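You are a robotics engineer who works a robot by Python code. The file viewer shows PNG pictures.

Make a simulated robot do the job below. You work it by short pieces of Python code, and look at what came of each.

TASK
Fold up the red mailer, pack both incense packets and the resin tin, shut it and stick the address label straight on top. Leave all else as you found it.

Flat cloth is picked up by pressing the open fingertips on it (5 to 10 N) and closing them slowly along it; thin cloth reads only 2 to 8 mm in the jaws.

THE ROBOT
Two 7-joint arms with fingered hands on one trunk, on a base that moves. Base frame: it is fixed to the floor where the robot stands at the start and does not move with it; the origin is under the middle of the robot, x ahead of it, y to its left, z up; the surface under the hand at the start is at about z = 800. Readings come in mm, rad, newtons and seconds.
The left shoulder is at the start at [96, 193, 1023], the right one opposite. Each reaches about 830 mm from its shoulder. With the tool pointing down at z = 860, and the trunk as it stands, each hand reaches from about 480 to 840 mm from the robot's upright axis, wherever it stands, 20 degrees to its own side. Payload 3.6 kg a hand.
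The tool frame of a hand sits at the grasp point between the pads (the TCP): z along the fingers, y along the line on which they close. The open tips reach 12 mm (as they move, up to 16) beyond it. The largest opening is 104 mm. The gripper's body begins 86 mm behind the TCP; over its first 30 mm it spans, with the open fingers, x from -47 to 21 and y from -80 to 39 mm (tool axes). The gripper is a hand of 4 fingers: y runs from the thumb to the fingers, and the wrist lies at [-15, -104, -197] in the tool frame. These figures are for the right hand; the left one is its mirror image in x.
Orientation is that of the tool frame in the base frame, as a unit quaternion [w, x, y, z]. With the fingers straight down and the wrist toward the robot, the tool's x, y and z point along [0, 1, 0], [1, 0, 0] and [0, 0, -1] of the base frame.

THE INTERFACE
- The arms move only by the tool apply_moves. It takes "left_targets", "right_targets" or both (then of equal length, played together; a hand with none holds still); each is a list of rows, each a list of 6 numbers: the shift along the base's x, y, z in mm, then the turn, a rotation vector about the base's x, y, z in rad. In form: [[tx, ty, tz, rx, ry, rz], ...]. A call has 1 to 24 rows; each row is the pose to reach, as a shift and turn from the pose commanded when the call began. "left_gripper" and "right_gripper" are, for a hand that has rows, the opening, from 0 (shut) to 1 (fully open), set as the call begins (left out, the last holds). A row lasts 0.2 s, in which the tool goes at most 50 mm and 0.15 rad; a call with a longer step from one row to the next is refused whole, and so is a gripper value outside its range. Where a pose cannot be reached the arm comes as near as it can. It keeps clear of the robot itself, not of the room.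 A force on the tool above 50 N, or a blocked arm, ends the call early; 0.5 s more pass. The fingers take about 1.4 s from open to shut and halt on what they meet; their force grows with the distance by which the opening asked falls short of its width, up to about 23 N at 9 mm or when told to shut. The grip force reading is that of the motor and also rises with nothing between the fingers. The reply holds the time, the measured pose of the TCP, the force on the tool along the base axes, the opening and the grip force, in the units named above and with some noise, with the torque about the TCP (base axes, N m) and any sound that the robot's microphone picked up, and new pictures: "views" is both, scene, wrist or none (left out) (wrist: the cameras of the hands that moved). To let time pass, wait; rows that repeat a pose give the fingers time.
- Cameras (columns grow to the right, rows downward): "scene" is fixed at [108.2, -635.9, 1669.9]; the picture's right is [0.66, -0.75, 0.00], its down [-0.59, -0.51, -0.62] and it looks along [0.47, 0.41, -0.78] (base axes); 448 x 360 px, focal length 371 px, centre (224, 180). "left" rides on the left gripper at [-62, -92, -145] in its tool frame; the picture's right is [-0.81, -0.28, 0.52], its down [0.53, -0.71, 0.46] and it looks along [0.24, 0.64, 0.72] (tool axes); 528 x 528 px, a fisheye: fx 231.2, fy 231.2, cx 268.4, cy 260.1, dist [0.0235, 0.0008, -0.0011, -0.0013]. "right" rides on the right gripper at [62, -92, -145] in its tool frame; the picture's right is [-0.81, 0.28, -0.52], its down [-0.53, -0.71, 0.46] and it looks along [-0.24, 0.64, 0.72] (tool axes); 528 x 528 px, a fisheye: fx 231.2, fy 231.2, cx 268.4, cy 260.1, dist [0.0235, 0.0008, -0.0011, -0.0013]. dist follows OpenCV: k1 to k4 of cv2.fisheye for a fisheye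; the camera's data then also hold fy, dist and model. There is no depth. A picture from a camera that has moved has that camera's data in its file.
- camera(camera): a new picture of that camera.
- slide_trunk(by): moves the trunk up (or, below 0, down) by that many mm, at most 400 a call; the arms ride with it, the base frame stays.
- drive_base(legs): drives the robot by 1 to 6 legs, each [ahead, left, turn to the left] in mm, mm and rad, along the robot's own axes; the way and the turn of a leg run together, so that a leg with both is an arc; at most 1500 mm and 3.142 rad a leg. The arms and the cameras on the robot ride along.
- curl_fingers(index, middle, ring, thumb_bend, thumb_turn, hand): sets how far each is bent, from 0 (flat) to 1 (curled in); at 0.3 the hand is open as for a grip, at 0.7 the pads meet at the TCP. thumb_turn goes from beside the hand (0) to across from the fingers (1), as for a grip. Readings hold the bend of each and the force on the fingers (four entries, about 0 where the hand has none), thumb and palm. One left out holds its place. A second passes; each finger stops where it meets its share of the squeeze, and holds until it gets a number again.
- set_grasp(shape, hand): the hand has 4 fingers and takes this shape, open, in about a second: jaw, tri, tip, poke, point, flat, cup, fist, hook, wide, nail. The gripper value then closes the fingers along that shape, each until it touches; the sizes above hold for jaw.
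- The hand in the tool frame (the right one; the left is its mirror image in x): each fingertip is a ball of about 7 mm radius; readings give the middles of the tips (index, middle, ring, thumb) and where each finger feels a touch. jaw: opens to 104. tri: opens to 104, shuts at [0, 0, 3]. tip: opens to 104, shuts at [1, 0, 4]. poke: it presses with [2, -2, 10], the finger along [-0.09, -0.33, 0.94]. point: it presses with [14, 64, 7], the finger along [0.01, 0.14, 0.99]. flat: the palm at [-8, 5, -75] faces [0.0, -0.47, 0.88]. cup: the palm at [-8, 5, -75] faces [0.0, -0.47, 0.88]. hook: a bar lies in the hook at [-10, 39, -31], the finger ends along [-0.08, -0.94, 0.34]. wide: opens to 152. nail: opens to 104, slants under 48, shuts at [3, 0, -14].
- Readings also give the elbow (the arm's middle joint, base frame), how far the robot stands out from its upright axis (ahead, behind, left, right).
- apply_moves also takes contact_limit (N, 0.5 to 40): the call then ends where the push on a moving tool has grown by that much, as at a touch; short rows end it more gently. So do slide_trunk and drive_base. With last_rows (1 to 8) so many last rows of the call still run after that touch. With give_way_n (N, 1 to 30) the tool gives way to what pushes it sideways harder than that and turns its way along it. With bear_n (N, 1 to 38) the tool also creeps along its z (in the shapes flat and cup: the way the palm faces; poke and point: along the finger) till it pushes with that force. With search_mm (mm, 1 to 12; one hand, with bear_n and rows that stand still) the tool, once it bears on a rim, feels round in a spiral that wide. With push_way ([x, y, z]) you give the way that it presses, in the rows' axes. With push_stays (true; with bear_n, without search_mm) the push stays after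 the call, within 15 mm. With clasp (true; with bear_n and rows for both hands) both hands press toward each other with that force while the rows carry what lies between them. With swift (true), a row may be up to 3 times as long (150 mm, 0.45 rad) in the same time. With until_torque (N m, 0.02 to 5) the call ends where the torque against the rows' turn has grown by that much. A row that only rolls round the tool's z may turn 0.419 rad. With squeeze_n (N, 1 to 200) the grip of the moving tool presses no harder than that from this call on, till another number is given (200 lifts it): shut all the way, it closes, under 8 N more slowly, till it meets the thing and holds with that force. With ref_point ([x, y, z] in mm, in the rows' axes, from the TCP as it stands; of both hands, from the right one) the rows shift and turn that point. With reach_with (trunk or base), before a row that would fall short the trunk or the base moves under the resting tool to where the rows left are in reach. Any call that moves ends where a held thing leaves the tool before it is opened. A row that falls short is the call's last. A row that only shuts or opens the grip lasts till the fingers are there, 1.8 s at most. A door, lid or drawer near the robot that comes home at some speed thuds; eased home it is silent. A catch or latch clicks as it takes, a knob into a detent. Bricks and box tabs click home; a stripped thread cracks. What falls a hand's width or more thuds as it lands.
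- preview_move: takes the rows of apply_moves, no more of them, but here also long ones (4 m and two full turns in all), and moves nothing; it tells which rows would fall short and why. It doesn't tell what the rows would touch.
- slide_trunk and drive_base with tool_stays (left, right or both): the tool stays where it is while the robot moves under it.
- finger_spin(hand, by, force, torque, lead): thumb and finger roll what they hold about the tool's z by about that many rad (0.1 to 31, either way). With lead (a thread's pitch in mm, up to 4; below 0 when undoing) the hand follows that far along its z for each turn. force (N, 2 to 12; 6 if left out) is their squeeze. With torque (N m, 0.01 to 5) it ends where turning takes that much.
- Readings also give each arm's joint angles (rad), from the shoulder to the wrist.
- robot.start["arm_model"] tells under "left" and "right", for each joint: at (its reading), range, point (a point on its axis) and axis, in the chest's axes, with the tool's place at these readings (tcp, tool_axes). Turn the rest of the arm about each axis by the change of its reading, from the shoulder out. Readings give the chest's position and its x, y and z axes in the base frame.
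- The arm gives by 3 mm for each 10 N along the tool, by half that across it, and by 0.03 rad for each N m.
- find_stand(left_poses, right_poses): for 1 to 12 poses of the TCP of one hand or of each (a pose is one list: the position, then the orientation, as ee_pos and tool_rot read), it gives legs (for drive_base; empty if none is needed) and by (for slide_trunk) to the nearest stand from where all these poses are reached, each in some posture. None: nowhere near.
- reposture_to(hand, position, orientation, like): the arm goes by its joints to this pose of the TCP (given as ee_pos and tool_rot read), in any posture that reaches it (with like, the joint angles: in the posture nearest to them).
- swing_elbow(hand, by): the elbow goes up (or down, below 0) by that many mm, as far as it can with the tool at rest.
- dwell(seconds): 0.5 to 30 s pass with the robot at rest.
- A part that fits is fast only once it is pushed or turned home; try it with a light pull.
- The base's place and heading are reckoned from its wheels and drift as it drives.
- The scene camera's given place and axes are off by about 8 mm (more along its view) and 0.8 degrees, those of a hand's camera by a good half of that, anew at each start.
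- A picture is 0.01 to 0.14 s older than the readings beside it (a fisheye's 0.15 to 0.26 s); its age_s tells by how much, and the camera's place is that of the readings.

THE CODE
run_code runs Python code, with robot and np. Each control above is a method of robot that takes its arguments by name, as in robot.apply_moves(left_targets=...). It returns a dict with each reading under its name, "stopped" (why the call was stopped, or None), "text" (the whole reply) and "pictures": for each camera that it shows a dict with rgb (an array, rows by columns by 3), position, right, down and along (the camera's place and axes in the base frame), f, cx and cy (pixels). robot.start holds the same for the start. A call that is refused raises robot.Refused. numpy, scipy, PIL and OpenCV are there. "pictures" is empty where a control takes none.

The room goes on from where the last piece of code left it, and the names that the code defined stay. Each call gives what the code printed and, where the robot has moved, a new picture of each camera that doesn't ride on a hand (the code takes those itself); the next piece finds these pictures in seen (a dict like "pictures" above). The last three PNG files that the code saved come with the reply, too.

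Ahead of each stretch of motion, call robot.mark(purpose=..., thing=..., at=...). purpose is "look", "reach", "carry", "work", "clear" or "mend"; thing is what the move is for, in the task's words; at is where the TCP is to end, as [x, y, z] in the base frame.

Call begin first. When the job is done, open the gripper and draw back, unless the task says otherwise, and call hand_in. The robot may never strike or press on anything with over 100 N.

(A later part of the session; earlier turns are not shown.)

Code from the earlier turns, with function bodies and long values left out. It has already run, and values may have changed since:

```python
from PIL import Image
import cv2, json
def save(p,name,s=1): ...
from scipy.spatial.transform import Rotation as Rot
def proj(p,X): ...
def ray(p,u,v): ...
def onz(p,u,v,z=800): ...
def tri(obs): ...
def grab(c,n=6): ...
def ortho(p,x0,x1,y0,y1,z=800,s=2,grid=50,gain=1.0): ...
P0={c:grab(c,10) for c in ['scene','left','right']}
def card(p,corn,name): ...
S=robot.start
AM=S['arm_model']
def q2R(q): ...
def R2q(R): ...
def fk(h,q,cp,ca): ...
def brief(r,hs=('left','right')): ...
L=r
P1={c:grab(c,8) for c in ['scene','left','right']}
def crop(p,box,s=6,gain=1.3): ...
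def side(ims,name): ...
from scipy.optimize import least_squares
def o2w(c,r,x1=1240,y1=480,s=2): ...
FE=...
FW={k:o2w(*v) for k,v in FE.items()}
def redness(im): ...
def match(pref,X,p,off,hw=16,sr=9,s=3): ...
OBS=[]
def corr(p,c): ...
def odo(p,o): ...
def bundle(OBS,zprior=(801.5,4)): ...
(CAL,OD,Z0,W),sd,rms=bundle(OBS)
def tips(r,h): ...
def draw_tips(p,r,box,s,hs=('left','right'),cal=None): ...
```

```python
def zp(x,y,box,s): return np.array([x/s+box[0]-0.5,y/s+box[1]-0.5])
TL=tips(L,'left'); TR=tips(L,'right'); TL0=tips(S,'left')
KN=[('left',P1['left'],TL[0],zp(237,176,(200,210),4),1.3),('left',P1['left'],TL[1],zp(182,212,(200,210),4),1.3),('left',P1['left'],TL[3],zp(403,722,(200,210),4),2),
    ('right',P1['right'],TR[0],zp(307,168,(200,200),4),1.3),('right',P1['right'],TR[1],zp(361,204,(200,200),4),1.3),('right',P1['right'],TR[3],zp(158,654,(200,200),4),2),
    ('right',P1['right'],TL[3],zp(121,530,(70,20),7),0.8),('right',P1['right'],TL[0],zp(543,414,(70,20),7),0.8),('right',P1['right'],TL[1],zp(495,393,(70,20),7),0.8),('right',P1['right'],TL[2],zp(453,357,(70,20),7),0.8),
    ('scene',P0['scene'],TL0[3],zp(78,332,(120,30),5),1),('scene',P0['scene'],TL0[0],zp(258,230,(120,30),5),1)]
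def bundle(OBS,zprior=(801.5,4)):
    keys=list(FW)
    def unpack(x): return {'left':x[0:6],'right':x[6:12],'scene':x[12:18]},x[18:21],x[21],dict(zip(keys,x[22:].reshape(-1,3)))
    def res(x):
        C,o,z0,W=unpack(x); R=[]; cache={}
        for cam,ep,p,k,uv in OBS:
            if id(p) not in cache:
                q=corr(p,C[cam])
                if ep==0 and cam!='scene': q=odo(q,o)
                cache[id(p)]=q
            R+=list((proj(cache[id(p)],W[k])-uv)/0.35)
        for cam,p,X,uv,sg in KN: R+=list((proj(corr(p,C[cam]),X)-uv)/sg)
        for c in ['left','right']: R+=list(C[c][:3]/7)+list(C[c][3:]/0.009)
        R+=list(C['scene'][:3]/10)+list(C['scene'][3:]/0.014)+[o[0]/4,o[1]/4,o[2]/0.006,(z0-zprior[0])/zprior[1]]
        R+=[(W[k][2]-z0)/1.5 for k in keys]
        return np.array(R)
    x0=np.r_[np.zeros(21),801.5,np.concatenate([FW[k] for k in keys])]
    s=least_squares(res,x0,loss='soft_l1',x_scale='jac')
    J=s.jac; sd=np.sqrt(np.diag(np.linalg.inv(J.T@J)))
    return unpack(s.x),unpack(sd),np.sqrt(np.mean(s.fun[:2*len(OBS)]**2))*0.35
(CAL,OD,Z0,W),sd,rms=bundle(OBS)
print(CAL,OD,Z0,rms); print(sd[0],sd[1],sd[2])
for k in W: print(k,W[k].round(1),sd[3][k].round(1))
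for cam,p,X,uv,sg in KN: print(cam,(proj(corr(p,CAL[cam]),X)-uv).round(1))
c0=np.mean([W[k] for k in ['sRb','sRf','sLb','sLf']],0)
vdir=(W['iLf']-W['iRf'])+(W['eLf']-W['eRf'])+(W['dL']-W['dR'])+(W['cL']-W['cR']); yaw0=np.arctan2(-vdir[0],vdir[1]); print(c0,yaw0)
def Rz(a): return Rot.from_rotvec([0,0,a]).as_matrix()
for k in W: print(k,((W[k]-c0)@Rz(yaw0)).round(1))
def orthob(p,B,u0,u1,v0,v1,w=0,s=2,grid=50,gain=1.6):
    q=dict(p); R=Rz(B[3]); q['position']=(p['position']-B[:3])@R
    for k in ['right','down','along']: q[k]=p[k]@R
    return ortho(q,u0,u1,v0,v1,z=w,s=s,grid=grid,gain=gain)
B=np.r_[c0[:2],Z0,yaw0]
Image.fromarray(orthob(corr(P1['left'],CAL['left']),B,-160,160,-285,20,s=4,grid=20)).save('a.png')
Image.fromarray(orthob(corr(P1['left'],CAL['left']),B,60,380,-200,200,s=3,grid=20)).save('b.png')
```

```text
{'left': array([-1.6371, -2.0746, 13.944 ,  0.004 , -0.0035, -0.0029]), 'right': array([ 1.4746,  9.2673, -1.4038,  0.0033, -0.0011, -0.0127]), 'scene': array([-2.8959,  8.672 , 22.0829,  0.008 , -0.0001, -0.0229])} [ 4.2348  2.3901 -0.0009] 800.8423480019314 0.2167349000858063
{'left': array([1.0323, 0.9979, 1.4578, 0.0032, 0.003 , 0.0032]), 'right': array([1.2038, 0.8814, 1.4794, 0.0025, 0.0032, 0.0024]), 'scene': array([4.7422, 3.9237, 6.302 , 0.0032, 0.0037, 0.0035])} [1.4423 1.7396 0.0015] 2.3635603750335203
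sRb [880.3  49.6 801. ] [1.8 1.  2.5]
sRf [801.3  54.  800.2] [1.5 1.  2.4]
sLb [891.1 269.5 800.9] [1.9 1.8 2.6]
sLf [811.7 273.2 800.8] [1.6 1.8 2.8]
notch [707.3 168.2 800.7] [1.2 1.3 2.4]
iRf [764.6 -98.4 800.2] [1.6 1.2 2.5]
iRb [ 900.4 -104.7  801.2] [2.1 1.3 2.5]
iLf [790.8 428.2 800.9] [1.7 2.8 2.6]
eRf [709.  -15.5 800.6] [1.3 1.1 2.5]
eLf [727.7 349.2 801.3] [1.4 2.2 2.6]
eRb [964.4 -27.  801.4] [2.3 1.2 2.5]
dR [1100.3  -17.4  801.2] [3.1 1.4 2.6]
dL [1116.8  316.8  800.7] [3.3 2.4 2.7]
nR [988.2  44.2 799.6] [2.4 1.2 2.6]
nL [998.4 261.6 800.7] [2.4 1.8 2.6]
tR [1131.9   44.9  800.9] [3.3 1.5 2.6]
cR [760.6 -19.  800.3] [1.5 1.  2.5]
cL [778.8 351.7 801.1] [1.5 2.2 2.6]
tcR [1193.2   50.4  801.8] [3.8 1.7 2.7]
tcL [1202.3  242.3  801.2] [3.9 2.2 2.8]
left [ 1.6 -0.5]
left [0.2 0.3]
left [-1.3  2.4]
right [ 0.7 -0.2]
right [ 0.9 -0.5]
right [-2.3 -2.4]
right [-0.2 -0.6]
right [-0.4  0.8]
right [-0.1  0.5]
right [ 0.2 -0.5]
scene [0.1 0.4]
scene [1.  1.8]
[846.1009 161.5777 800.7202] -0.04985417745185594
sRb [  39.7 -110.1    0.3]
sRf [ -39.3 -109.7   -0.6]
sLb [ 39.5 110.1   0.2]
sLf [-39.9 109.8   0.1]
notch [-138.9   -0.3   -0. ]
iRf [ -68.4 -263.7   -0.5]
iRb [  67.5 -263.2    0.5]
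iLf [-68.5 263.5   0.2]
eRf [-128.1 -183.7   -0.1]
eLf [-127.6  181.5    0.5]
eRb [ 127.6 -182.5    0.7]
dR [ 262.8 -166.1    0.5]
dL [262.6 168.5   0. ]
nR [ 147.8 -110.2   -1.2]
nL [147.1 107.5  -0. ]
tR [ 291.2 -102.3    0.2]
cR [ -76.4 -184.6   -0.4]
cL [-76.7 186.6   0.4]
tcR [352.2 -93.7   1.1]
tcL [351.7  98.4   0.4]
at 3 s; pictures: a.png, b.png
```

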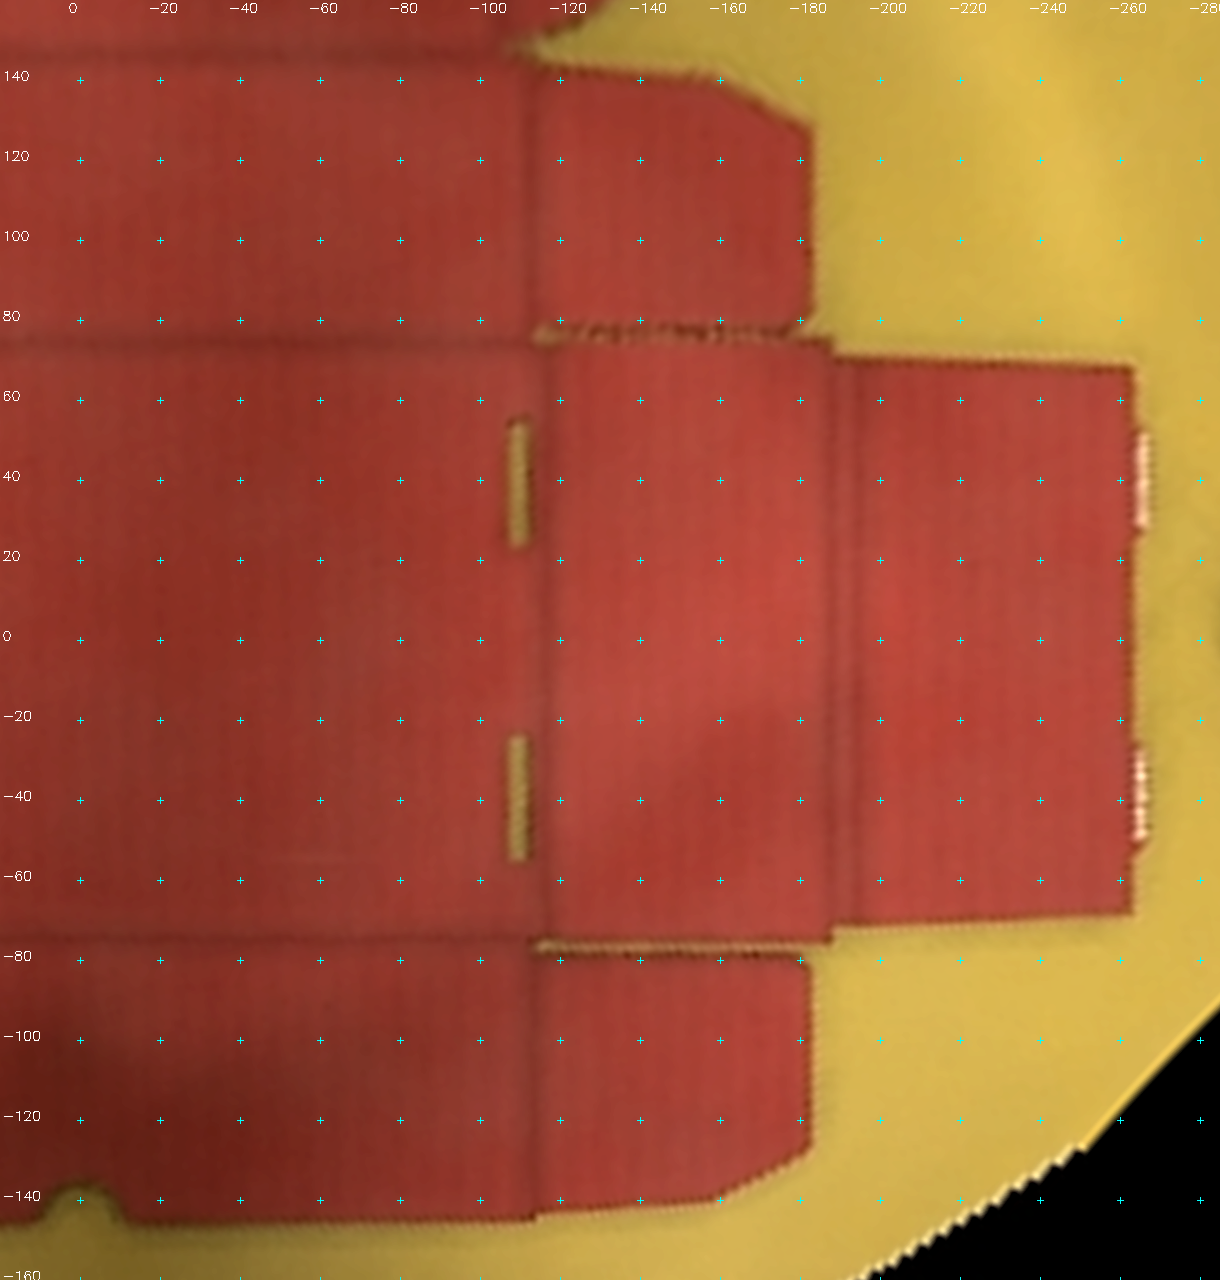

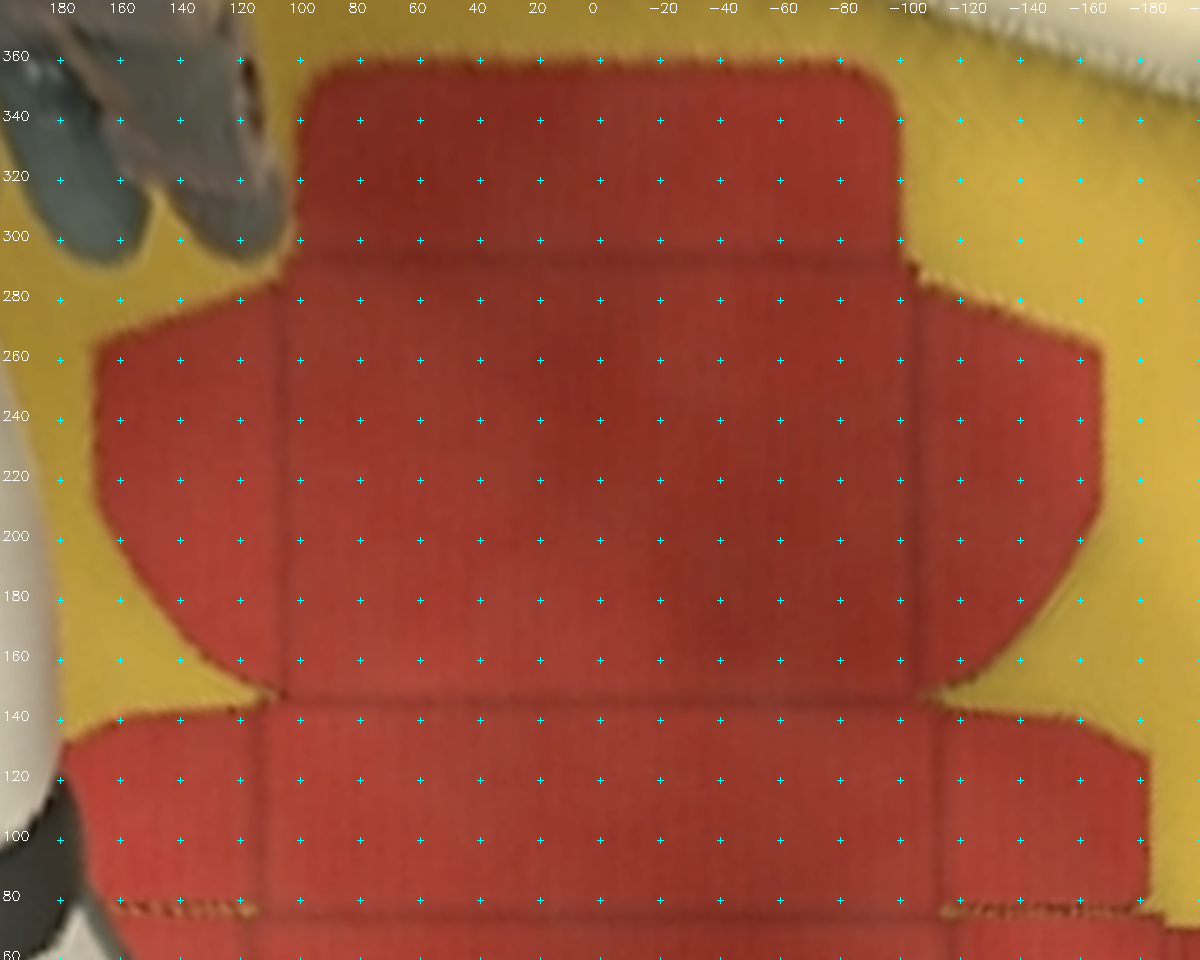

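```python
def Rx(a): return Rot.from_rotvec([a,0,0]).as_matrix()
def Ry(a): return Rot.from_rotvec([0,a,0]).as_matrix()
RD=np.array([[0,1,0],[1,0,0],[0,0,-1.]]).T
rad=np.radians
def ori(yaw=0,pitch=0,roll=0):
    # box frame; yaw: fingers' heading, pitch: tool z swings forward, roll: about the heading axis
    return Rz(rad(yaw))@Rx(rad(roll))@Ry(-rad(pitch))@RD
def b2w(X): return np.asarray(X,float)@Rz(B[3]).T+B[:3]
def w2b(X): return (np.asarray(X,float)-B[:3])@Rz(B[3])
def pose(X,R,off=(0,0,0)):
    Rw=Rz(B[3])@R; return (b2w(X)-Rw@np.asarray(off,float),Rw)
def meas(h,r=None):
    r=r or L; return (np.array(r[h+'_ee_pos'],float),q2R(r[h+'_tool_rot']))
CMD={h:meas(h) for h in ['left','right']}
def rv(Ra,Rb): return Rot.from_matrix(Rb@Ra.T).as_rotvec()
def lerp(a,b,t): return (a[0]+(b[0]-a[0])*t,Rot.from_rotvec(rv(a[1],b[1])*t).as_matrix()@a[1])
def dens(start,wps,mm=40,ang=0.13):
    out=[];a=start
    for b in wps:
        n=max(1,int(np.ceil(max(np.linalg.norm(b[0]-a[0])/mm,np.linalg.norm(rv(a[1],b[1]))/ang)-1e-6)))
        out+=[lerp(a,b,(i+1)/n) for i in range(n)]; a=b
    return out
def smooth(start,wps,mm=40,ang=0.13,n=None,blend=0.3):
    # corner-rounded path, resampled evenly
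    P=[start]+list(wps)
    for _ in range(2):
        Q=[P[0]]
        for i in range(len(P)-1):
            if i>0: Q.append(lerp(P[i],P[i+1],blend*0.8))
            if i<len(P)-2: Q.append(lerp(P[i],P[i+1],1-blend*0.8))
        Q.append(P[-1]); P=Q
    d=np.r_[0,np.cumsum([max(np.linalg.norm(b[0]-a[0])/mm,np.linalg.norm(rv(a[1],b[1]))/ang)+1e-9 for a,b in zip(P,P[1:])])]
    n=max(n or 0,int(np.ceil(d[-1]))); out=[]
    for t in np.linspace(0,d[-1],n+1)[1:]:
        i=min(np.searchsorted(d,t,side='right')-1,len(P)-2); out.append(lerp(P[i],P[i+1],(t-d[i])/(d[i+1]-d[i])))
    return out
def rows(h,ps,base=None):
    a=base or CMD[h]; return [list(map(float,np.r_[p[0]-a[0],rv(a[1],p[1])])) for p in ps]
LOG=[]
def upd(r):
    global L
    L=r; LOG.append({k:v for k,v in r.items() if k!='pictures'}); return r
def status(r=None,hs=('left','right')):
    r=r or L
    print(f"t={r['time']} stopped={r['stopped']}")
    for h in hs:
        p,R=meas(h,r); e=p-CMD[h][0]
        print(f" {h}: box={w2b(p).round(1)} err={(e@Rz(B[3])).round(1)} rerr={np.linalg.norm(rv(R,CMD[h][1])):.3f} F={(np.array(r[h+'_contact_force'])@Rz(B[3])).round(1)} T={r[h+'_wrist_torque']} gap={r[h+'_finger_gap']} ff={r[h+'_finger forces']}\n   tips={w2b(tips(r,h)).round(1).tolist()} q={np.round(r[h+'_joint angles'],2).tolist()} elb={w2b(r[h+'_elbow']).round(0)}")
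    for l in r['text'].split('\n'):
        if l.split(':')[0] not in S and l.strip(): print(' | '+l)
def go(left=None,right=None,show=True,**kw):
    ps={h:list(v) for h,v in [('left',left),('right',right)] if v}
    n=max(len(v) for v in ps.values())
    for h in ps: ps[h]+=[ps[h][-1]]*(n-len(ps[h]))
    k=int(np.ceil(n/24)); sz=int(np.ceil(n/k))
    for i in range(0,n,sz):
        r=robot.apply_moves(**{h+'_targets':rows(h,ps[h][i:i+sz]) for h in ps},**kw); upd(r)
        for g in ['left_gripper','right_gripper']: kw.pop(g,None)
        for h in ps:
            CMD[h]=ps[h][i:i+sz][-1]
            if r['stopped'] or 'bear_n' in kw or 'give_way_n' in kw: CMD[h]=meas(h,r)
        if r['stopped']: break
        if i+sz<n and show:
            for l in r['text'].split('\n'):
                if l.split(':')[0] not in S and l.strip(): print(' |> '+l)
    if show: status(r)
    return r
def prev(left=None,right=None):
    kw={}
    for h,v in [('left',left),('right',right)]:
        if v:
            if len(v)>24: v=[v[int(i)] for i in np.linspace(0,len(v)-1,24).round()]
            kw[h+'_targets']=rows(h,v)
    print(robot.preview_move(**kw)['text'])
def ik(h,P,q0,it=60,r=None,qref=None):
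    r=r or L; cp=np.array(r['chest position']); ca=r['chest axes']; lim=np.array(AM[h]['range']); q=np.array(q0,float)
    for _ in range(it):
        t,T,pts,axs=fk(h,q,cp,ca); e=np.r_[(P[0]-t)/300,rv(T,P[1])]
        if np.linalg.norm(e)<1e-3: break
        J=np.vstack([np.cross(axs,t-pts).T/300,axs.T]); w=np.ones(7)
        for _2 in range(3):
            Jw=J*w; dq=w*(Jw.T@np.linalg.solve(Jw@Jw.T+1e-3*np.eye(6),e))
            bad=((q+dq>lim[:,1])&(q>=lim[:,1]-1e-6))|((q+dq<lim[:,0])&(q<=lim[:,0]+1e-6))
            if not (bad&(w>0)).any(): break
            w[bad]=0
        dq*=min(1,0.3/np.abs(dq).max()); q=np.clip(q+dq,lim[:,0],lim[:,1])
    return q,np.linalg.norm(e[:3])*300,np.linalg.norm(e[3:]),pts
def follow(h,ps,q=None,every=4):
    q=np.array(L[h+'_joint angles'] if q is None else q)
    for i,P in enumerate(ps):
        q,e,er,pts=ik(h,P,q)
        if i%every==every-1 or i==len(ps)-1 or e>2: print(h,i,q.round(2),f'e={e:.0f},{er:.2f}','elb',w2b(pts[3]).round(0),'wr',w2b(pts[5]).round(0))
    return q
def cam(c,n=4): return corr(grab(c,n),CAL[c])
pl=smooth(CMD['left'],[pose([10,105,40],ori(-75,5))]); follow('left',pl); prev(left=pl)
pr=smooth(CMD['right'],[pose([-135,-60,40],ori(10,10))]); follow('right',pr); prev(right=pr)
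print(w2b([[96+270,193+200,1023],[270+85,-193+200,1023],[270,208,0]]))
```

```text
left 3 [ 2.01  0.48 -0.79  1.74  1.1  -1.68  0.48] e=0,0.00 elb [-196.  327.  183.] wr [-82. 134. 366.]
left 7 [ 1.77  0.6  -0.73  1.65  1.36 -1.45 -0.2 ] e=0,0.00 elb [-228.  361.  126.] wr [-36. 202. 273.]
left 9 [ 1.7   0.59 -0.72  1.52  1.51 -1.44 -0.6 ] e=0,0.00 elb [-234.  361.  110.] wr [ -7. 226. 227.]
every row is in reach
left fingertips at the last pose, as now bent (base frame): [[869.0, 209.0, 842.0], [886.0, 211.0, 841.0], [902.0, 214.0, 845.0], [850.0, 324.0, 833.0]]
right 3 [ 2.08  1.11 -0.78  2.46 -1.77  1.77 -2.02] e=0,0.00 elb [-332. -452.  221.] wr [-272. -205.  360.]
right 5 [ 1.96  0.96 -0.89  2.51 -2.02  1.77 -1.93] e=6,0.02 elb [-294. -424.  190.] wr [-262. -162.  307.]
right 6 [ 1.87  0.86 -0.93  2.51 -2.17  1.79 -1.92] e=10,0.02 elb [-275. -403.  163.] wr [-256. -139.  279.]
right 7 [ 1.78  0.77 -0.98  2.51 -2.34  1.81 -1.92] e=10,0.02 elb [-264. -382.  134.] wr [-255. -116.  249.]
right 8 [ 1.7   0.7  -1.06  2.51 -2.52  1.8  -1.91] e=6,0.01 elb [-260. -363.  107.] wr [-260.  -96.  218.]
right hand would fall short: row 6, 7, 8, 9 (row 6: joint 4 at its end (1 is at the shoulder); short by 34.0 mm and 0.035 rad; the last pose is in reach with the trunk moved by 50.0 mm; with reach_with the robot looks for a place from which the rows are in reach)
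right fingertips at the last pose, as now bent (base frame): [[764.0, 122.0, 848.0], [768.0, 105.0, 847.0], [769.0, 88.0, 851.0], [651.0, 101.0, 828.0]]
[[-491.037   207.2096  222.1577]
 [-482.7876 -178.8589  222.1577]
 [-577.6985   17.6555 -800.8423]]
at 3 s; pictures: scene
```

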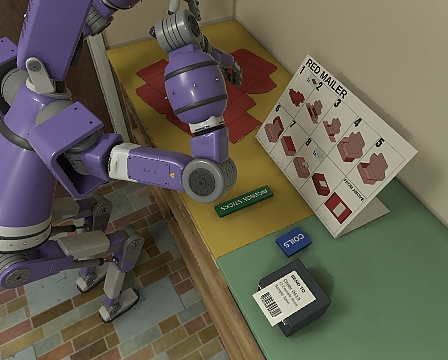

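```python
pl=smooth(CMD['left'],[pose([10,120,30],ori(-75,0))])
pr=smooth(CMD['right'],[pose([-140,-90,140],ori(22,0)),pose([-135,-20,25],ori(30,0))],n=len(pl))
follow('right',pr); prev(left=pl,right=pr)
robot.mark(purpose='reach',thing='front wall of the red mailer',at=pr[-1][0].tolist())
upd(robot.set_grasp(shape='nail',hand='right'))
print(L['right_fingertips'],L['right_bend'])
```

```text
right 3 [ 2.14  1.01 -0.78  2.33 -1.66  1.8  -2.17] e=0,0.00 elb [-305. -434.  228.] wr [-249. -200.  388.]
right 7 [ 1.95  0.77 -1.02  2.39 -2.01  1.63 -2.15] e=0,0.00 elb [-253. -382.  172.] wr [-225. -117.  285.]
right 9 [ 1.82  0.69 -1.16  2.35 -2.23  1.54 -2.17] e=0,0.00 elb [-246. -360.  134.] wr [-218.  -85.  222.]
every row is in reach
left fingertips at the last pose, as now bent (base frame): [[869.0, 224.0, 827.0], [886.0, 226.0, 826.0], [903.0, 229.0, 830.0], [851.0, 339.0, 828.0]]
right fingertips at the last pose, as now bent (base frame): [[759.0, 180.0, 822.0], [767.0, 166.0, 821.0], [775.0, 150.0, 826.0], [657.0, 121.0, 824.0]]
[[-0.5, 57.6, 1.5], [-8.0, -3.2, -45.7], [-24.5, -5.3, -51.9], [1.1, -59.3, 2.4]] [0.31, 0.92, 0.93, 0.3, 0.97]
at 4 s; pictures: scene
```

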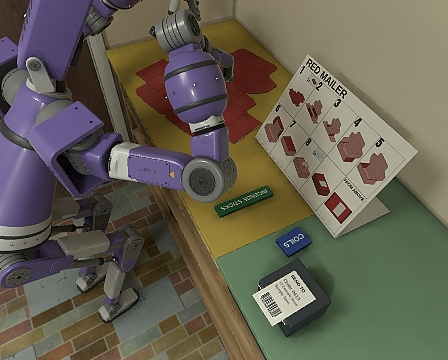

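```python
go(left=pl,right=pr,right_gripper=0.42)
print(L['right_fingertips'],L['right_bend'])
P2={c:grab(c,6) for c in ['left','right']}; L2=L
save(P2['left'],'left.png',2); save(P2['right'],'right.png',2)
```

```text
t=8.4 stopped=None
 left: box=[ 10.8 121.3  28.9] err=[ 0.8  1.3 -1.1] rerr=0.005 F=[-0.3  0.2 -0.1] T=[0.01, 0.02, -0.02] gap=103.5 ff=[0.0, 0.1, 0.1, 0.0, 0.0, 0.0]
   tips=[[20.0, 63.8, 25.2], [36.7, 67.4, 24.7], [53.8, 71.1, 30.0], [-5.0, 179.6, 27.2]] q=[1.78, 0.64, -0.86, 1.5, 1.54, -1.42, -0.59] elb=[-231.  372.  126.]
 right: box=[-133.8  -18.8   25.4] err=[1.2 1.2 0.4] rerr=0.005 F=[-0.   0.1 -0.5] T=[0.03, 0.0, -0.01] gap=43.6 ff=[0.0, 0.1, 0.1, 0.1, 0.0, 0.0]
   tips=[[-109.3, -2.8, 39.6], [-133.0, -28.3, 72.7], [-127.3, -43.8, 81.4], [-161.1, -32.7, 40.0]] q=[1.92, 0.72, -1.26, 2.36, -2.2, 1.47, -2.12] elb=[-245. -364.  159.]
 | left joints allow a turn about the tool's z of: [1.396, -3.84]
 | right joints allow a turn about the tool's z of: [5.585, -0.524]
[[1.4, 29.3, -14.1], [-8.8, -3.9, -47.3], [-25.1, -6.7, -56.0], [1.6, -30.5, -14.8]] [0.62, 0.93, 0.95, 0.4, 1.0]
at 8 s; pictures: scene, left.png, right.png
```

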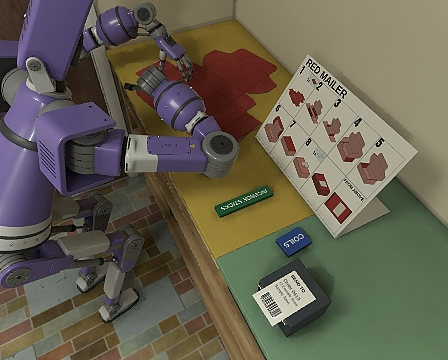

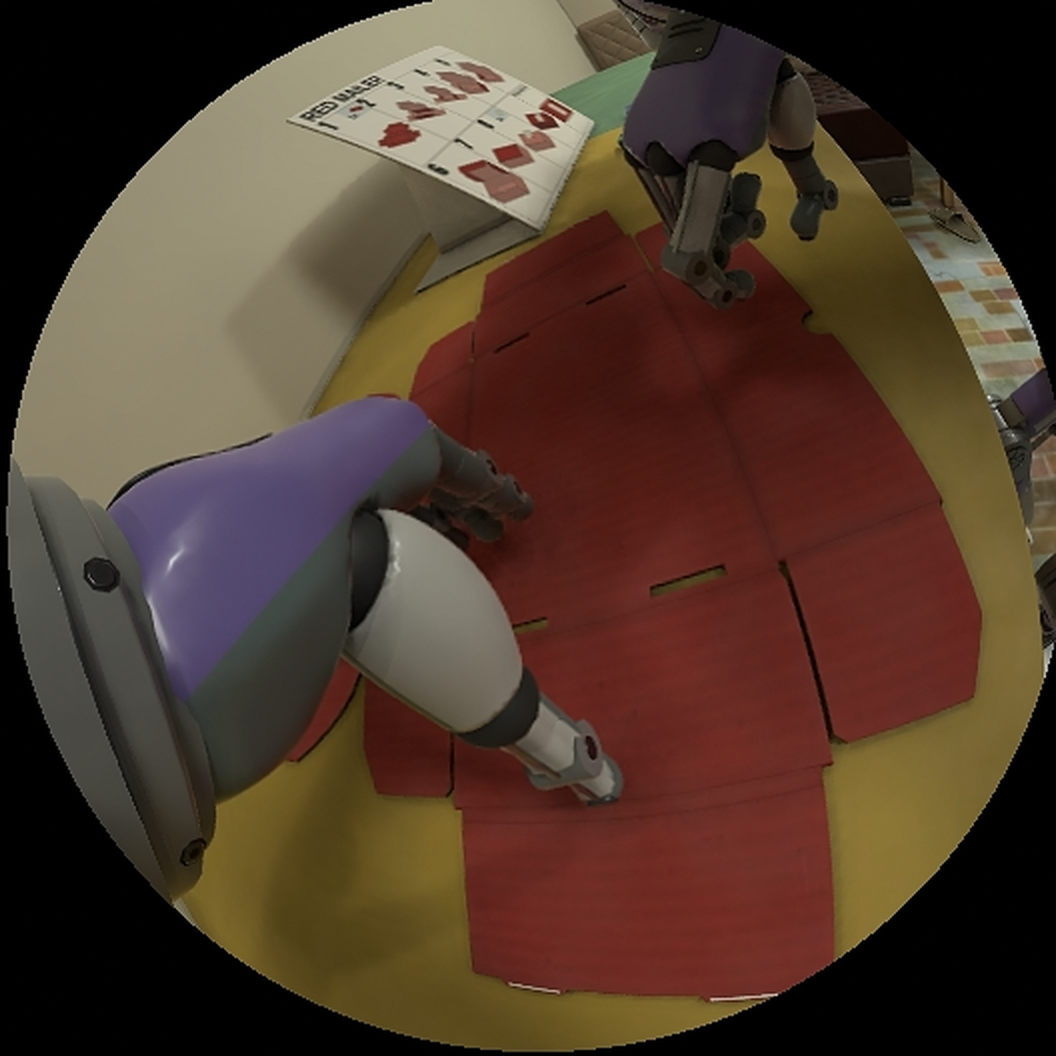

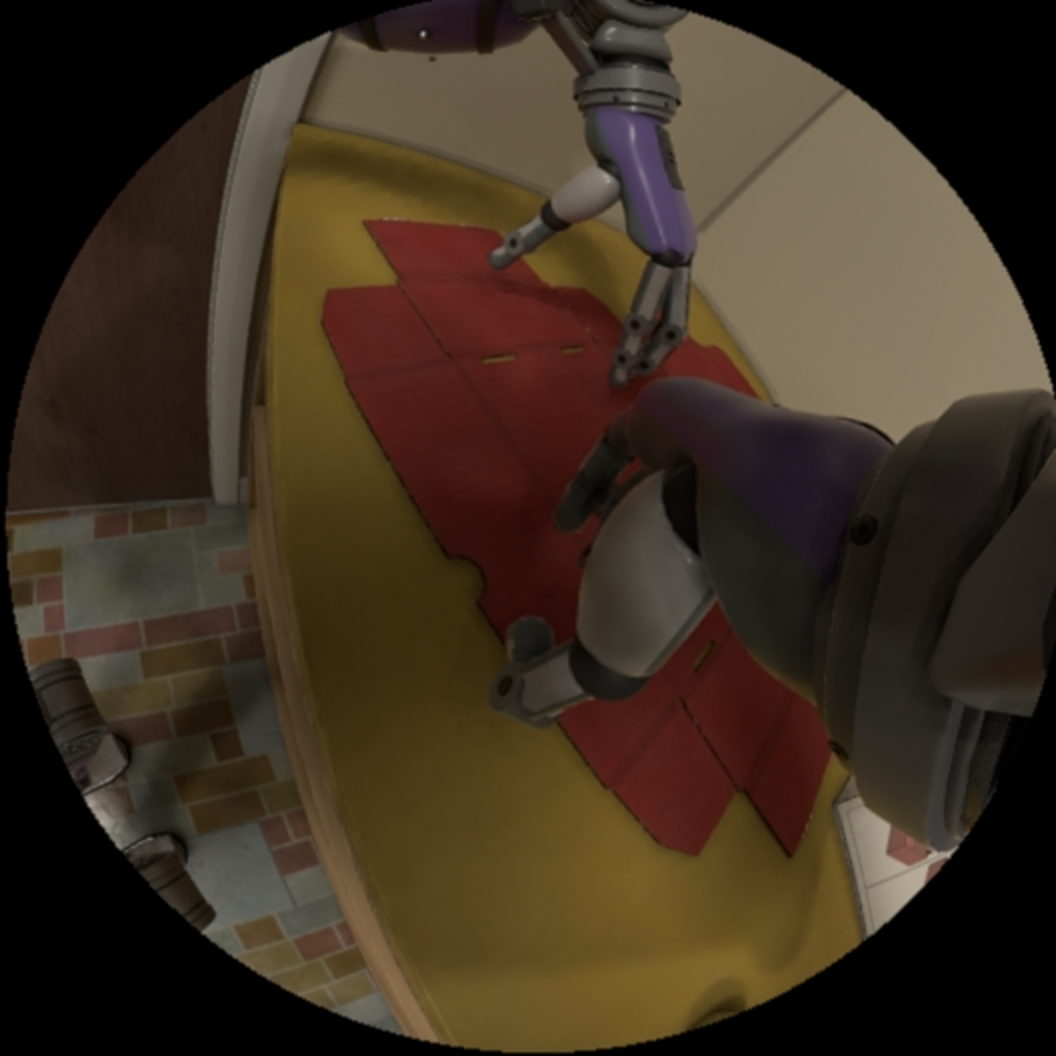

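```python
side([draw_tips(corr(P2['left'],CAL['left']),L,(310,50,430,170),7,hs=['right']),crop(P2['right'],(215,270,295,380),7,2.0)],'a.png')
side([crop(P2['left'],(315,260,435,390),6,2.0),crop(P2['right'],(235,20,360,200),5,1.6)],'b.png')
pref=corr(P1['left'],CAL['left'])
for c in ['left','right']:
    q=corr(P2[c],CAL[c]); o=[]
    for k,X in W.items():
        uv,sc_=match(pref,X,q,np.zeros(3),sr=6)
        if sc_>0.9:
            OBS.append((c,1,P2[c],k,uv)); o.append((k,(onz(q,*uv,z=X[2])-X)[:2].round(1).tolist(),round(float(sc_),2)))
    print(c,o)
(CAL2,OD,Z02,W2),sd,rms=bundle(OBS)
print(CAL2,OD,Z02,rms); print(sd[0],sd[1],sd[2])
for k in W2: print(k,w2b(W2[k]).round(1),sd[3][k].round(1))
```

```text
left [('notch', [1.8, 2.3], 0.98), ('iRf', [1.0, -3.4], 0.99), ('iRb', [1.1, -3.3], 0.98), ('eLf', [1.9, -0.7], 0.99), ('eRb', [1.0, -2.1], 0.99), ('cR', [1.0, -0.9], 0.99), ('cL', [1.1, -0.5], 0.96)]
right [('sLb', [-0.6, -0.4], 0.96), ('notch', [1.3, 0.0], 0.99), ('iRf', [-0.3, 1.7], 0.99), ('iLf', [1.0, -1.3], 0.99), ('eRf', [2.2, 0.6], 1.0), ('eLf', [1.6, -0.7], 1.0), ('cR', [-0.0, 0.6], 0.97), ('cL', [0.5, -0.1], 0.98)]
{'left': array([-1.9174, -2.2633, 13.8444,  0.0064, -0.0001, -0.0007]), 'right': array([ 0.3539,  9.1803, -2.8691,  0.0007,  0.0028, -0.0107]), 'scene': array([-6.5102,  8.6399, 21.7314,  0.0076,  0.0025, -0.0201])} [ 3.6684  3.5565 -0.0009] 800.9820204863038 0.2360835666823373
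{'left': array([0.7543, 0.6631, 0.7742, 0.0016, 0.0023, 0.0015]), 'right': array([0.5646, 0.6145, 0.7996, 0.0016, 0.0013, 0.001 ]), 'scene': array([4.1822, 3.5503, 4.3407, 0.003 , 0.0032, 0.0026])} [0.5322 1.3957 0.0015] 0.8458141908845187
sRb [  39.3 -111.2    0.4] [0.8 0.6 1.2]
sRf [ -39.7 -110.4   -0.4] [0.7 0.6 1.1]
sLb [ 40.1 109.3  -0.3] [0.9 0.7 1.1]
sLf [-39.3 109.    0.1] [0.8 0.9 1.7]
notch [-138.5   -0.1   -1. ] [0.6 0.5 0.9]
iRf [ -69.6 -264.4   -0.2] [0.8 0.7 0.9]
iRb [  66.2 -264.4    1.2] [0.8 0.7 1. ]
iLf [-67.2 262.6  -0. ] [0.8 1.1 1.1]
eRf [-128.5 -183.9    0.3] [0.7 0.6 0.9]
eLf [-126.1  181.1    0.2] [0.5 0.5 0.8]
eRb [ 126.5 -184.     1.2] [0.8 0.7 1. ]
dR [ 262.2 -168.1    0.7] [1.5 0.9 1.3]
dL [263.2 166.3  -0. ] [1.7 1.3 1.5]
nR [ 147.4 -111.7   -1. ] [1.2 0.8 1.4]
nL [147.6 105.9  -0.1] [1.2 1.  1.4]
tR [ 290.9 -104.4    0.3] [1.6 0.9 1.3]
cR [ -77.3 -185.3   -0.3] [0.6 0.6 0.8]
cL [-75.8 186.1   0.1] [0.5 0.5 0.9]
tcR [351.8 -96.2   1.2] [2.  1.  1.6]
tcL [352.1  95.9   0.5] [2.2 1.3 1.6]
at 8 s; pictures: a.png, b.png
```

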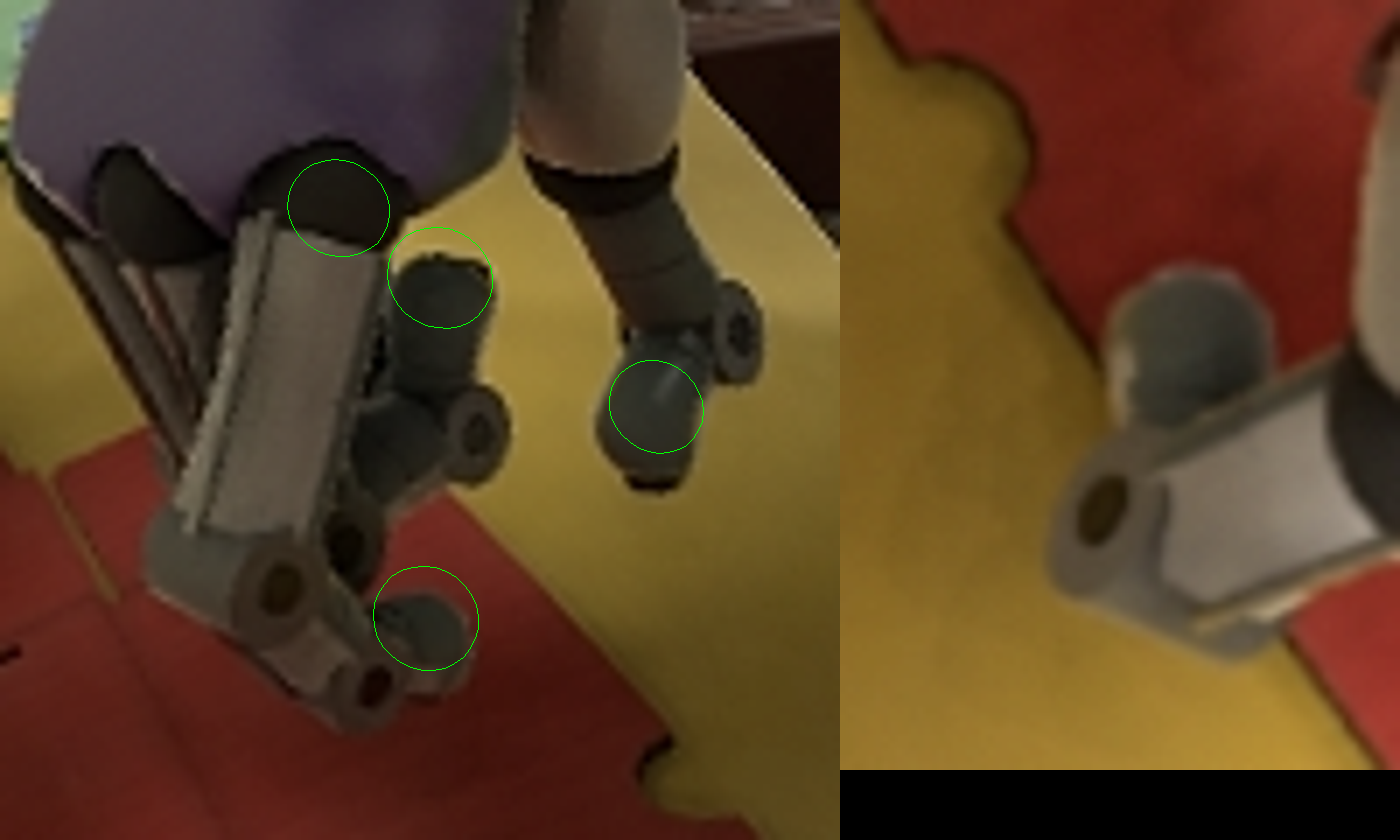

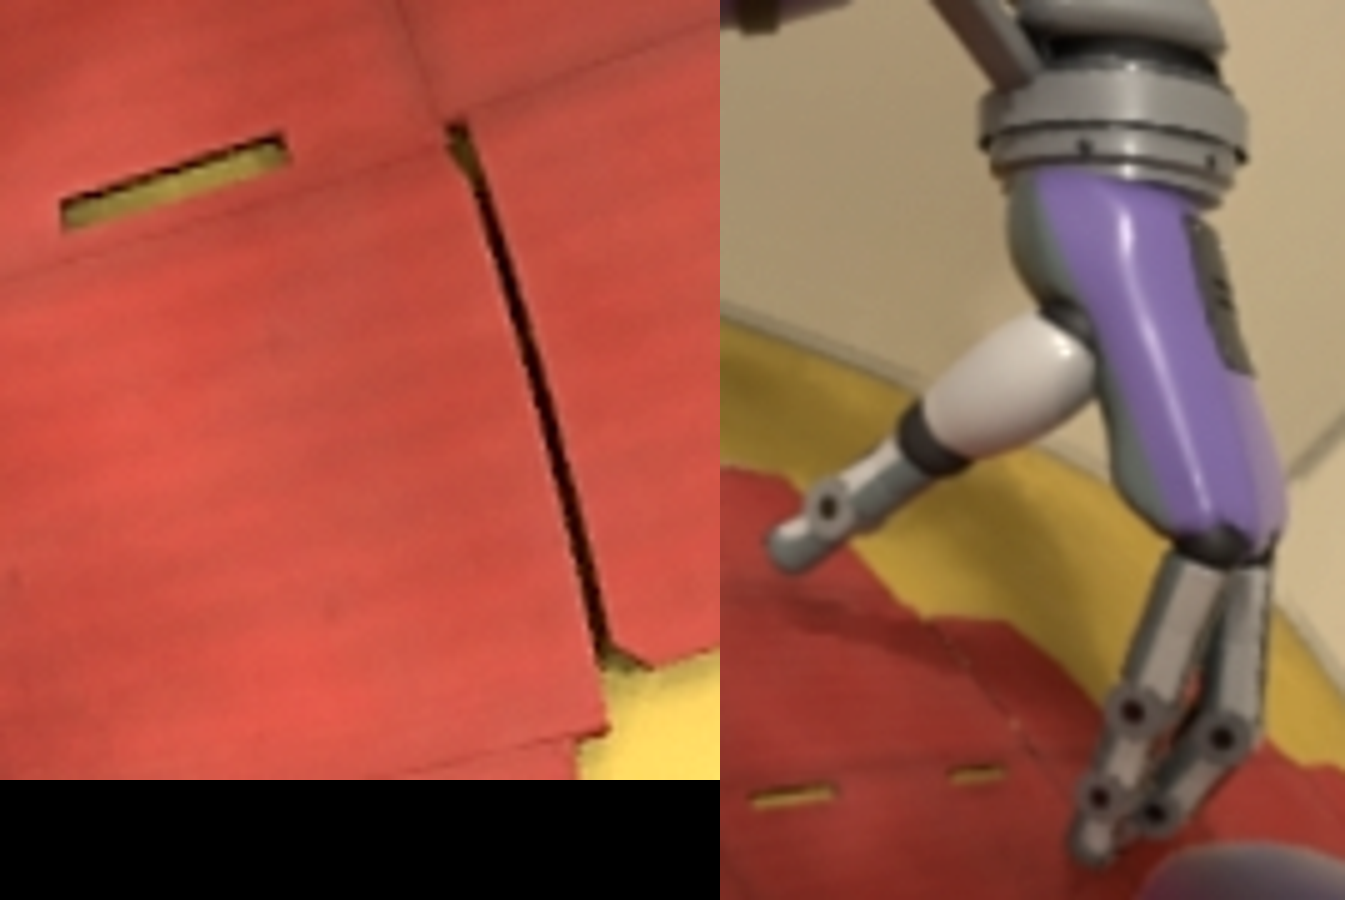

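```python
CAL=CAL2; W=W2
c0=np.mean([W[k] for k in ['sRb','sRf','sLb','sLf']],0)
vdir=(W['iLf']-W['iRf'])+(W['eLf']-W['eRf'])+(W['dL']-W['dR'])+(W['cL']-W['cR']); yaw0=np.arctan2(-vdir[0],vdir[1])
B=np.r_[c0[:2],801.0,yaw0]; print(B)
THR=np.array([1.6,-30.5,-14.8])
Rs=ori(30,8)
pl=smooth(CMD['left'],[pose([10,120,14],ori(-75,0))],mm=6)
pr=smooth(CMD['right'],[pose([-161,-38,12],Rs,THR)],mm=8)
follow('right',pr); prev(left=pl,right=pr)
robot.mark(purpose='reach',thing='red mailer: hold the base, thumb nail to the front wall',at=pr[-1][0].tolist())
go(left=pl,right=pr,contact_limit=6)
go(left=[CMD['left']]*2,bear_n=9,push_stays=True)
```

```text
[846.1616 160.754  801.      -0.0545]
right 2 [ 1.8   0.81 -1.31  2.44 -2.46  1.35 -2.08] e=0,0.00 elb [-267. -386.  135.] wr [-238. -102.  182.]
every row is in reach
left fingertips at the last pose, as now bent (base frame): [[870.0, 223.0, 811.0], [887.0, 225.0, 810.0], [903.0, 228.0, 814.0], [851.0, 338.0, 812.0]]
right fingertips at the last pose, as now bent (base frame): [[736.0, 158.0, 820.0], [707.0, 132.0, 848.0], [711.0, 116.0, 857.0], [684.0, 131.0, 813.0]]
t=9.9 stopped=None
 left: box=[ 12.1 120.8  12.6] err=[ 2.1  0.8 -1.4] rerr=0.004 F=[-0.5 -0.3 -0.1] T=[-0.02, 0.01, 0.01] gap=103.6 ff=[0.0, 0.6, 0.0, 0.2, 0.0, 0.0]
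   tips=[[21.2, 63.3, 8.9], [37.9, 66.8, 8.4], [55.0, 70.5, 13.6], [-3.6, 179.1, 11.0]] q=[1.75, 0.64, -0.86, 1.49, 1.53, -1.4, -0.62] elb=[-236.  371.  121.]
 right: box=[-131.8  -22.8    0.8] err=[ 0.4  0.5 -0.8] rerr=0.011 F=[-0.3  0.1 -1. ] T=[0.0, 0.0, 0.04] gap=43.6 ff=[0.1, 0.0, 0.0, 0.1, 0.0, 0.1]
   tips=[[-109.2, -7.7, 18.7], [-136.4, -35.2, 47.2], [-131.6, -51.2, 55.6], [-160.5, -37.6, 11.3]] q=[1.81, 0.79, -1.31, 2.44, -2.46, 1.36, -2.09] elb=[-267. -386.  134.]
 | left_touch: [-, [8.2, 62.2, 11.7], -, -]
 | left joints allow a turn about the tool's z of: [1.396, -3.84]
 | right joints allow a turn about the tool's z of: [5.411, -0.698]
t=10.5 stopped=None
 left: box=[ 11.5 120.7  12.5] err=[0. 0. 0.] rerr=0.000 F=[-0.5  2.9  6.4] T=[-0.37, -0.14, -0.01] gap=103.0 ff=[0.1, 6.4, 0.0, 0.1, 0.3, 0.0]
   tips=[[20.7, 63.1, 9.3], [37.1, 66.1, 9.9], [54.4, 70.4, 14.2], [-4.2, 179.0, 10.3]] q=[1.74, 0.64, -0.86, 1.49, 1.53, -1.39, -0.63] elb=[-237.  372.  120.]
 right: box=[-132.1  -22.8    1.1] err=[ 0.1  0.5 -0.5] rerr=0.010 F=[-1.1  0.   0. ] T=[-0.04, 0.03, -0.02] gap=43.6 ff=[0.0, 0.0, 0.0, 0.0, 0.0, 0.0]
   tips=[[-109.5, -7.8, 19.0], [-136.8, -35.2, 47.5], [-132.0, -51.3, 55.9], [-160.8, -37.6, 11.6]] q=[1.81, 0.79, -1.31, 2.44, -2.46, 1.36, -2.09] elb=[-267. -386.  134.]
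 | left_mean force: [-0.36, 0.87, 4.2]
 | left_still pressing with: 9
 | left_touch: [-, [8.3, 61.5, 11.4], -, -]
 | right_mean force: [0.47, -0.08, -0.16]
 | left joints allow a turn about the tool's z of: [1.396, -3.84]
at 10 s; pictures: scene
```

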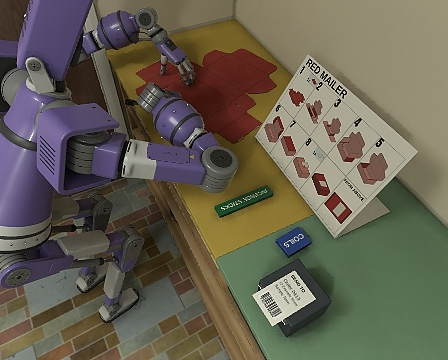

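```python
B[2]=800.0
robot.mark(purpose='work',thing='front wall of the red mailer',at=b2w([-115,-13,-3]).tolist())
go(right=[CMD['right']]*3,bear_n=3)
p=cam('left'); q=cam('right')
side([draw_tips(p,L,(330,50,450,170),7,hs=['right']),crop(q,(215,270,295,380),7,2.0)],'a.png')
```

```text
t=11.4 stopped=None
 left: box=[ 11.3 121.   13.4] err=[-0.2  0.4 -0.1] rerr=0.010 F=[-1.   2.1 10. ] T=[-0.45, -0.18, 0.02] gap=103.7 ff=[0.1, 9.0, 0.0, 0.1, 0.7, 0.0]
   tips=[[20.3, 63.5, 10.7], [37.7, 66.7, 11.2], [54.1, 70.7, 15.7], [-4.3, 179.4, 10.7]] q=[1.74, 0.64, -0.85, 1.5, 1.53, -1.38, -0.63] elb=[-235.  371.  118.]
 right: box=[-131.3  -22.4   -0.3] err=[0. 0. 0.] rerr=0.000 F=[0.1 0.3 0.3] T=[-0.02, 0.0, -0.04] gap=43.6 ff=[0.0, 0.2, 0.1, 0.0, 0.0, 0.0]
   tips=[[-108.7, -7.5, 17.6], [-136.0, -34.9, 46.1], [-131.2, -50.9, 54.5], [-160.0, -37.2, 10.2]] q=[1.8, 0.79, -1.31, 2.43, -2.47, 1.36, -2.09] elb=[-264. -383.  135.]
 | left_mean force: [-0.63, 1.77, 8.55]
 | left_still pressing with: 9
 | left_touch: [-, [7.5, 61.9, 11.7], -, [-0.2, -59.4, 8.7]]
 | right_mean force: [0.32, 0.03, -0.14]
 | right joints allow a turn about the tool's z of: [5.411, -0.698]
at 11 s; pictures: scene, a.png
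```

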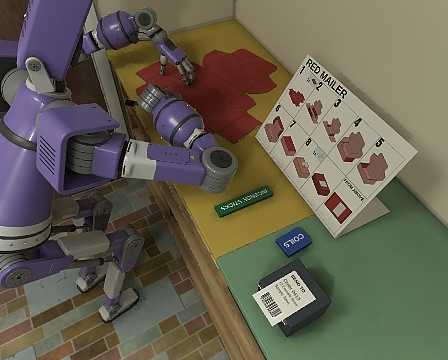

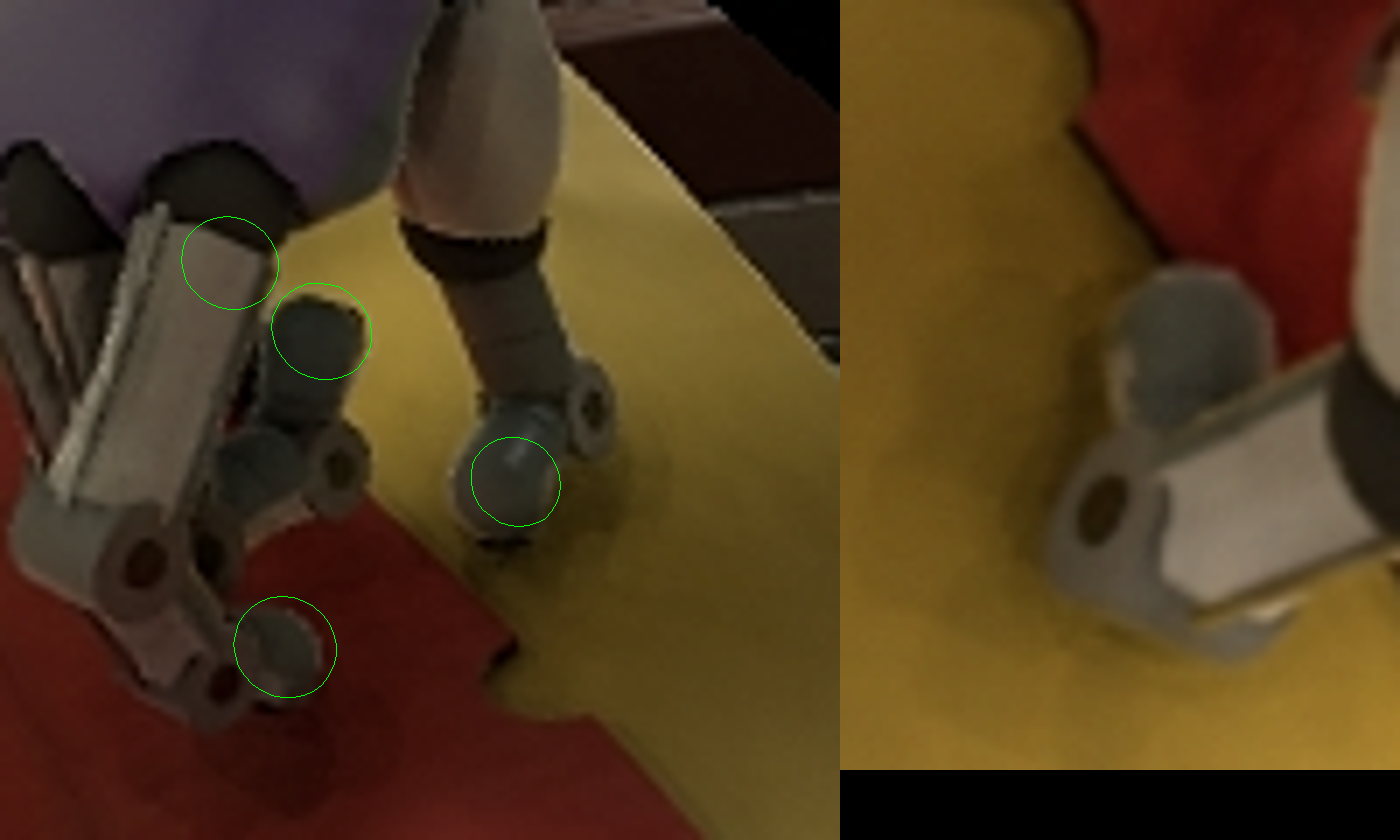

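```python
def sh(P,d): return (P[0]+Rz(B[3])@np.asarray(d,float),P[1])
hd=np.array([np.cos(rad(30)),np.sin(rad(30)),0])
c=CMD['right']
go(right=[c,c,c]+[sh(c,hd*d) for d in [2,4,6,8,10,12,12]],bear_n=3)
p=cam('left'); q=cam('right')
side([draw_tips(p,L,(330,50,450,170),7,hs=['right']),crop(q,(215,270,295,380),7,2.0)],'a.png')
```

```text
t=13.9 stopped=None
 left: box=[ 11.4 121.1  13.3] err=[-0.1  0.5 -0.2] rerr=0.009 F=[1.3 2.3 7.9] T=[-0.38, -0.18, 0.1] gap=97.4 ff=[0.0, 7.2, 0.1, 0.1, 0.5, 0.1]
   tips=[[20.7, 63.6, 10.6], [39.0, 67.2, 10.4], [54.4, 71.0, 15.6], [-3.9, 179.4, 11.4]] q=[1.74, 0.64, -0.85, 1.5, 1.53, -1.38, -0.63] elb=[-235.  371.  118.]
 right: box=[-122.   -15.4   -1.7] err=[0. 0. 0.] rerr=0.000 F=[-4.7 -2.4  2.6] T=[-0.03, 0.08, -0.02] gap=44.2 ff=[0.0, 0.0, 0.1, 0.0, 6.3, 0.1]
   tips=[[-99.3, -0.4, 16.2], [-126.5, -28.0, 44.7], [-121.6, -44.0, 53.0], [-150.3, -29.6, 8.0]] q=[1.8, 0.76, -1.32, 2.39, -2.46, 1.35, -2.1] elb=[-259. -378.  132.]
 | left_still pressing with: 9
 | left_touch: [-, [8.1, 63.5, 10.3], -, [-0.7, -60.3, 9.4]]
 | right_touch: [-, -, -, [-1.7, -28.1, -7.5]]
 | right joints allow a turn about the tool's z of: [5.411, -0.698]
at 14 s; pictures: scene, a.png
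```

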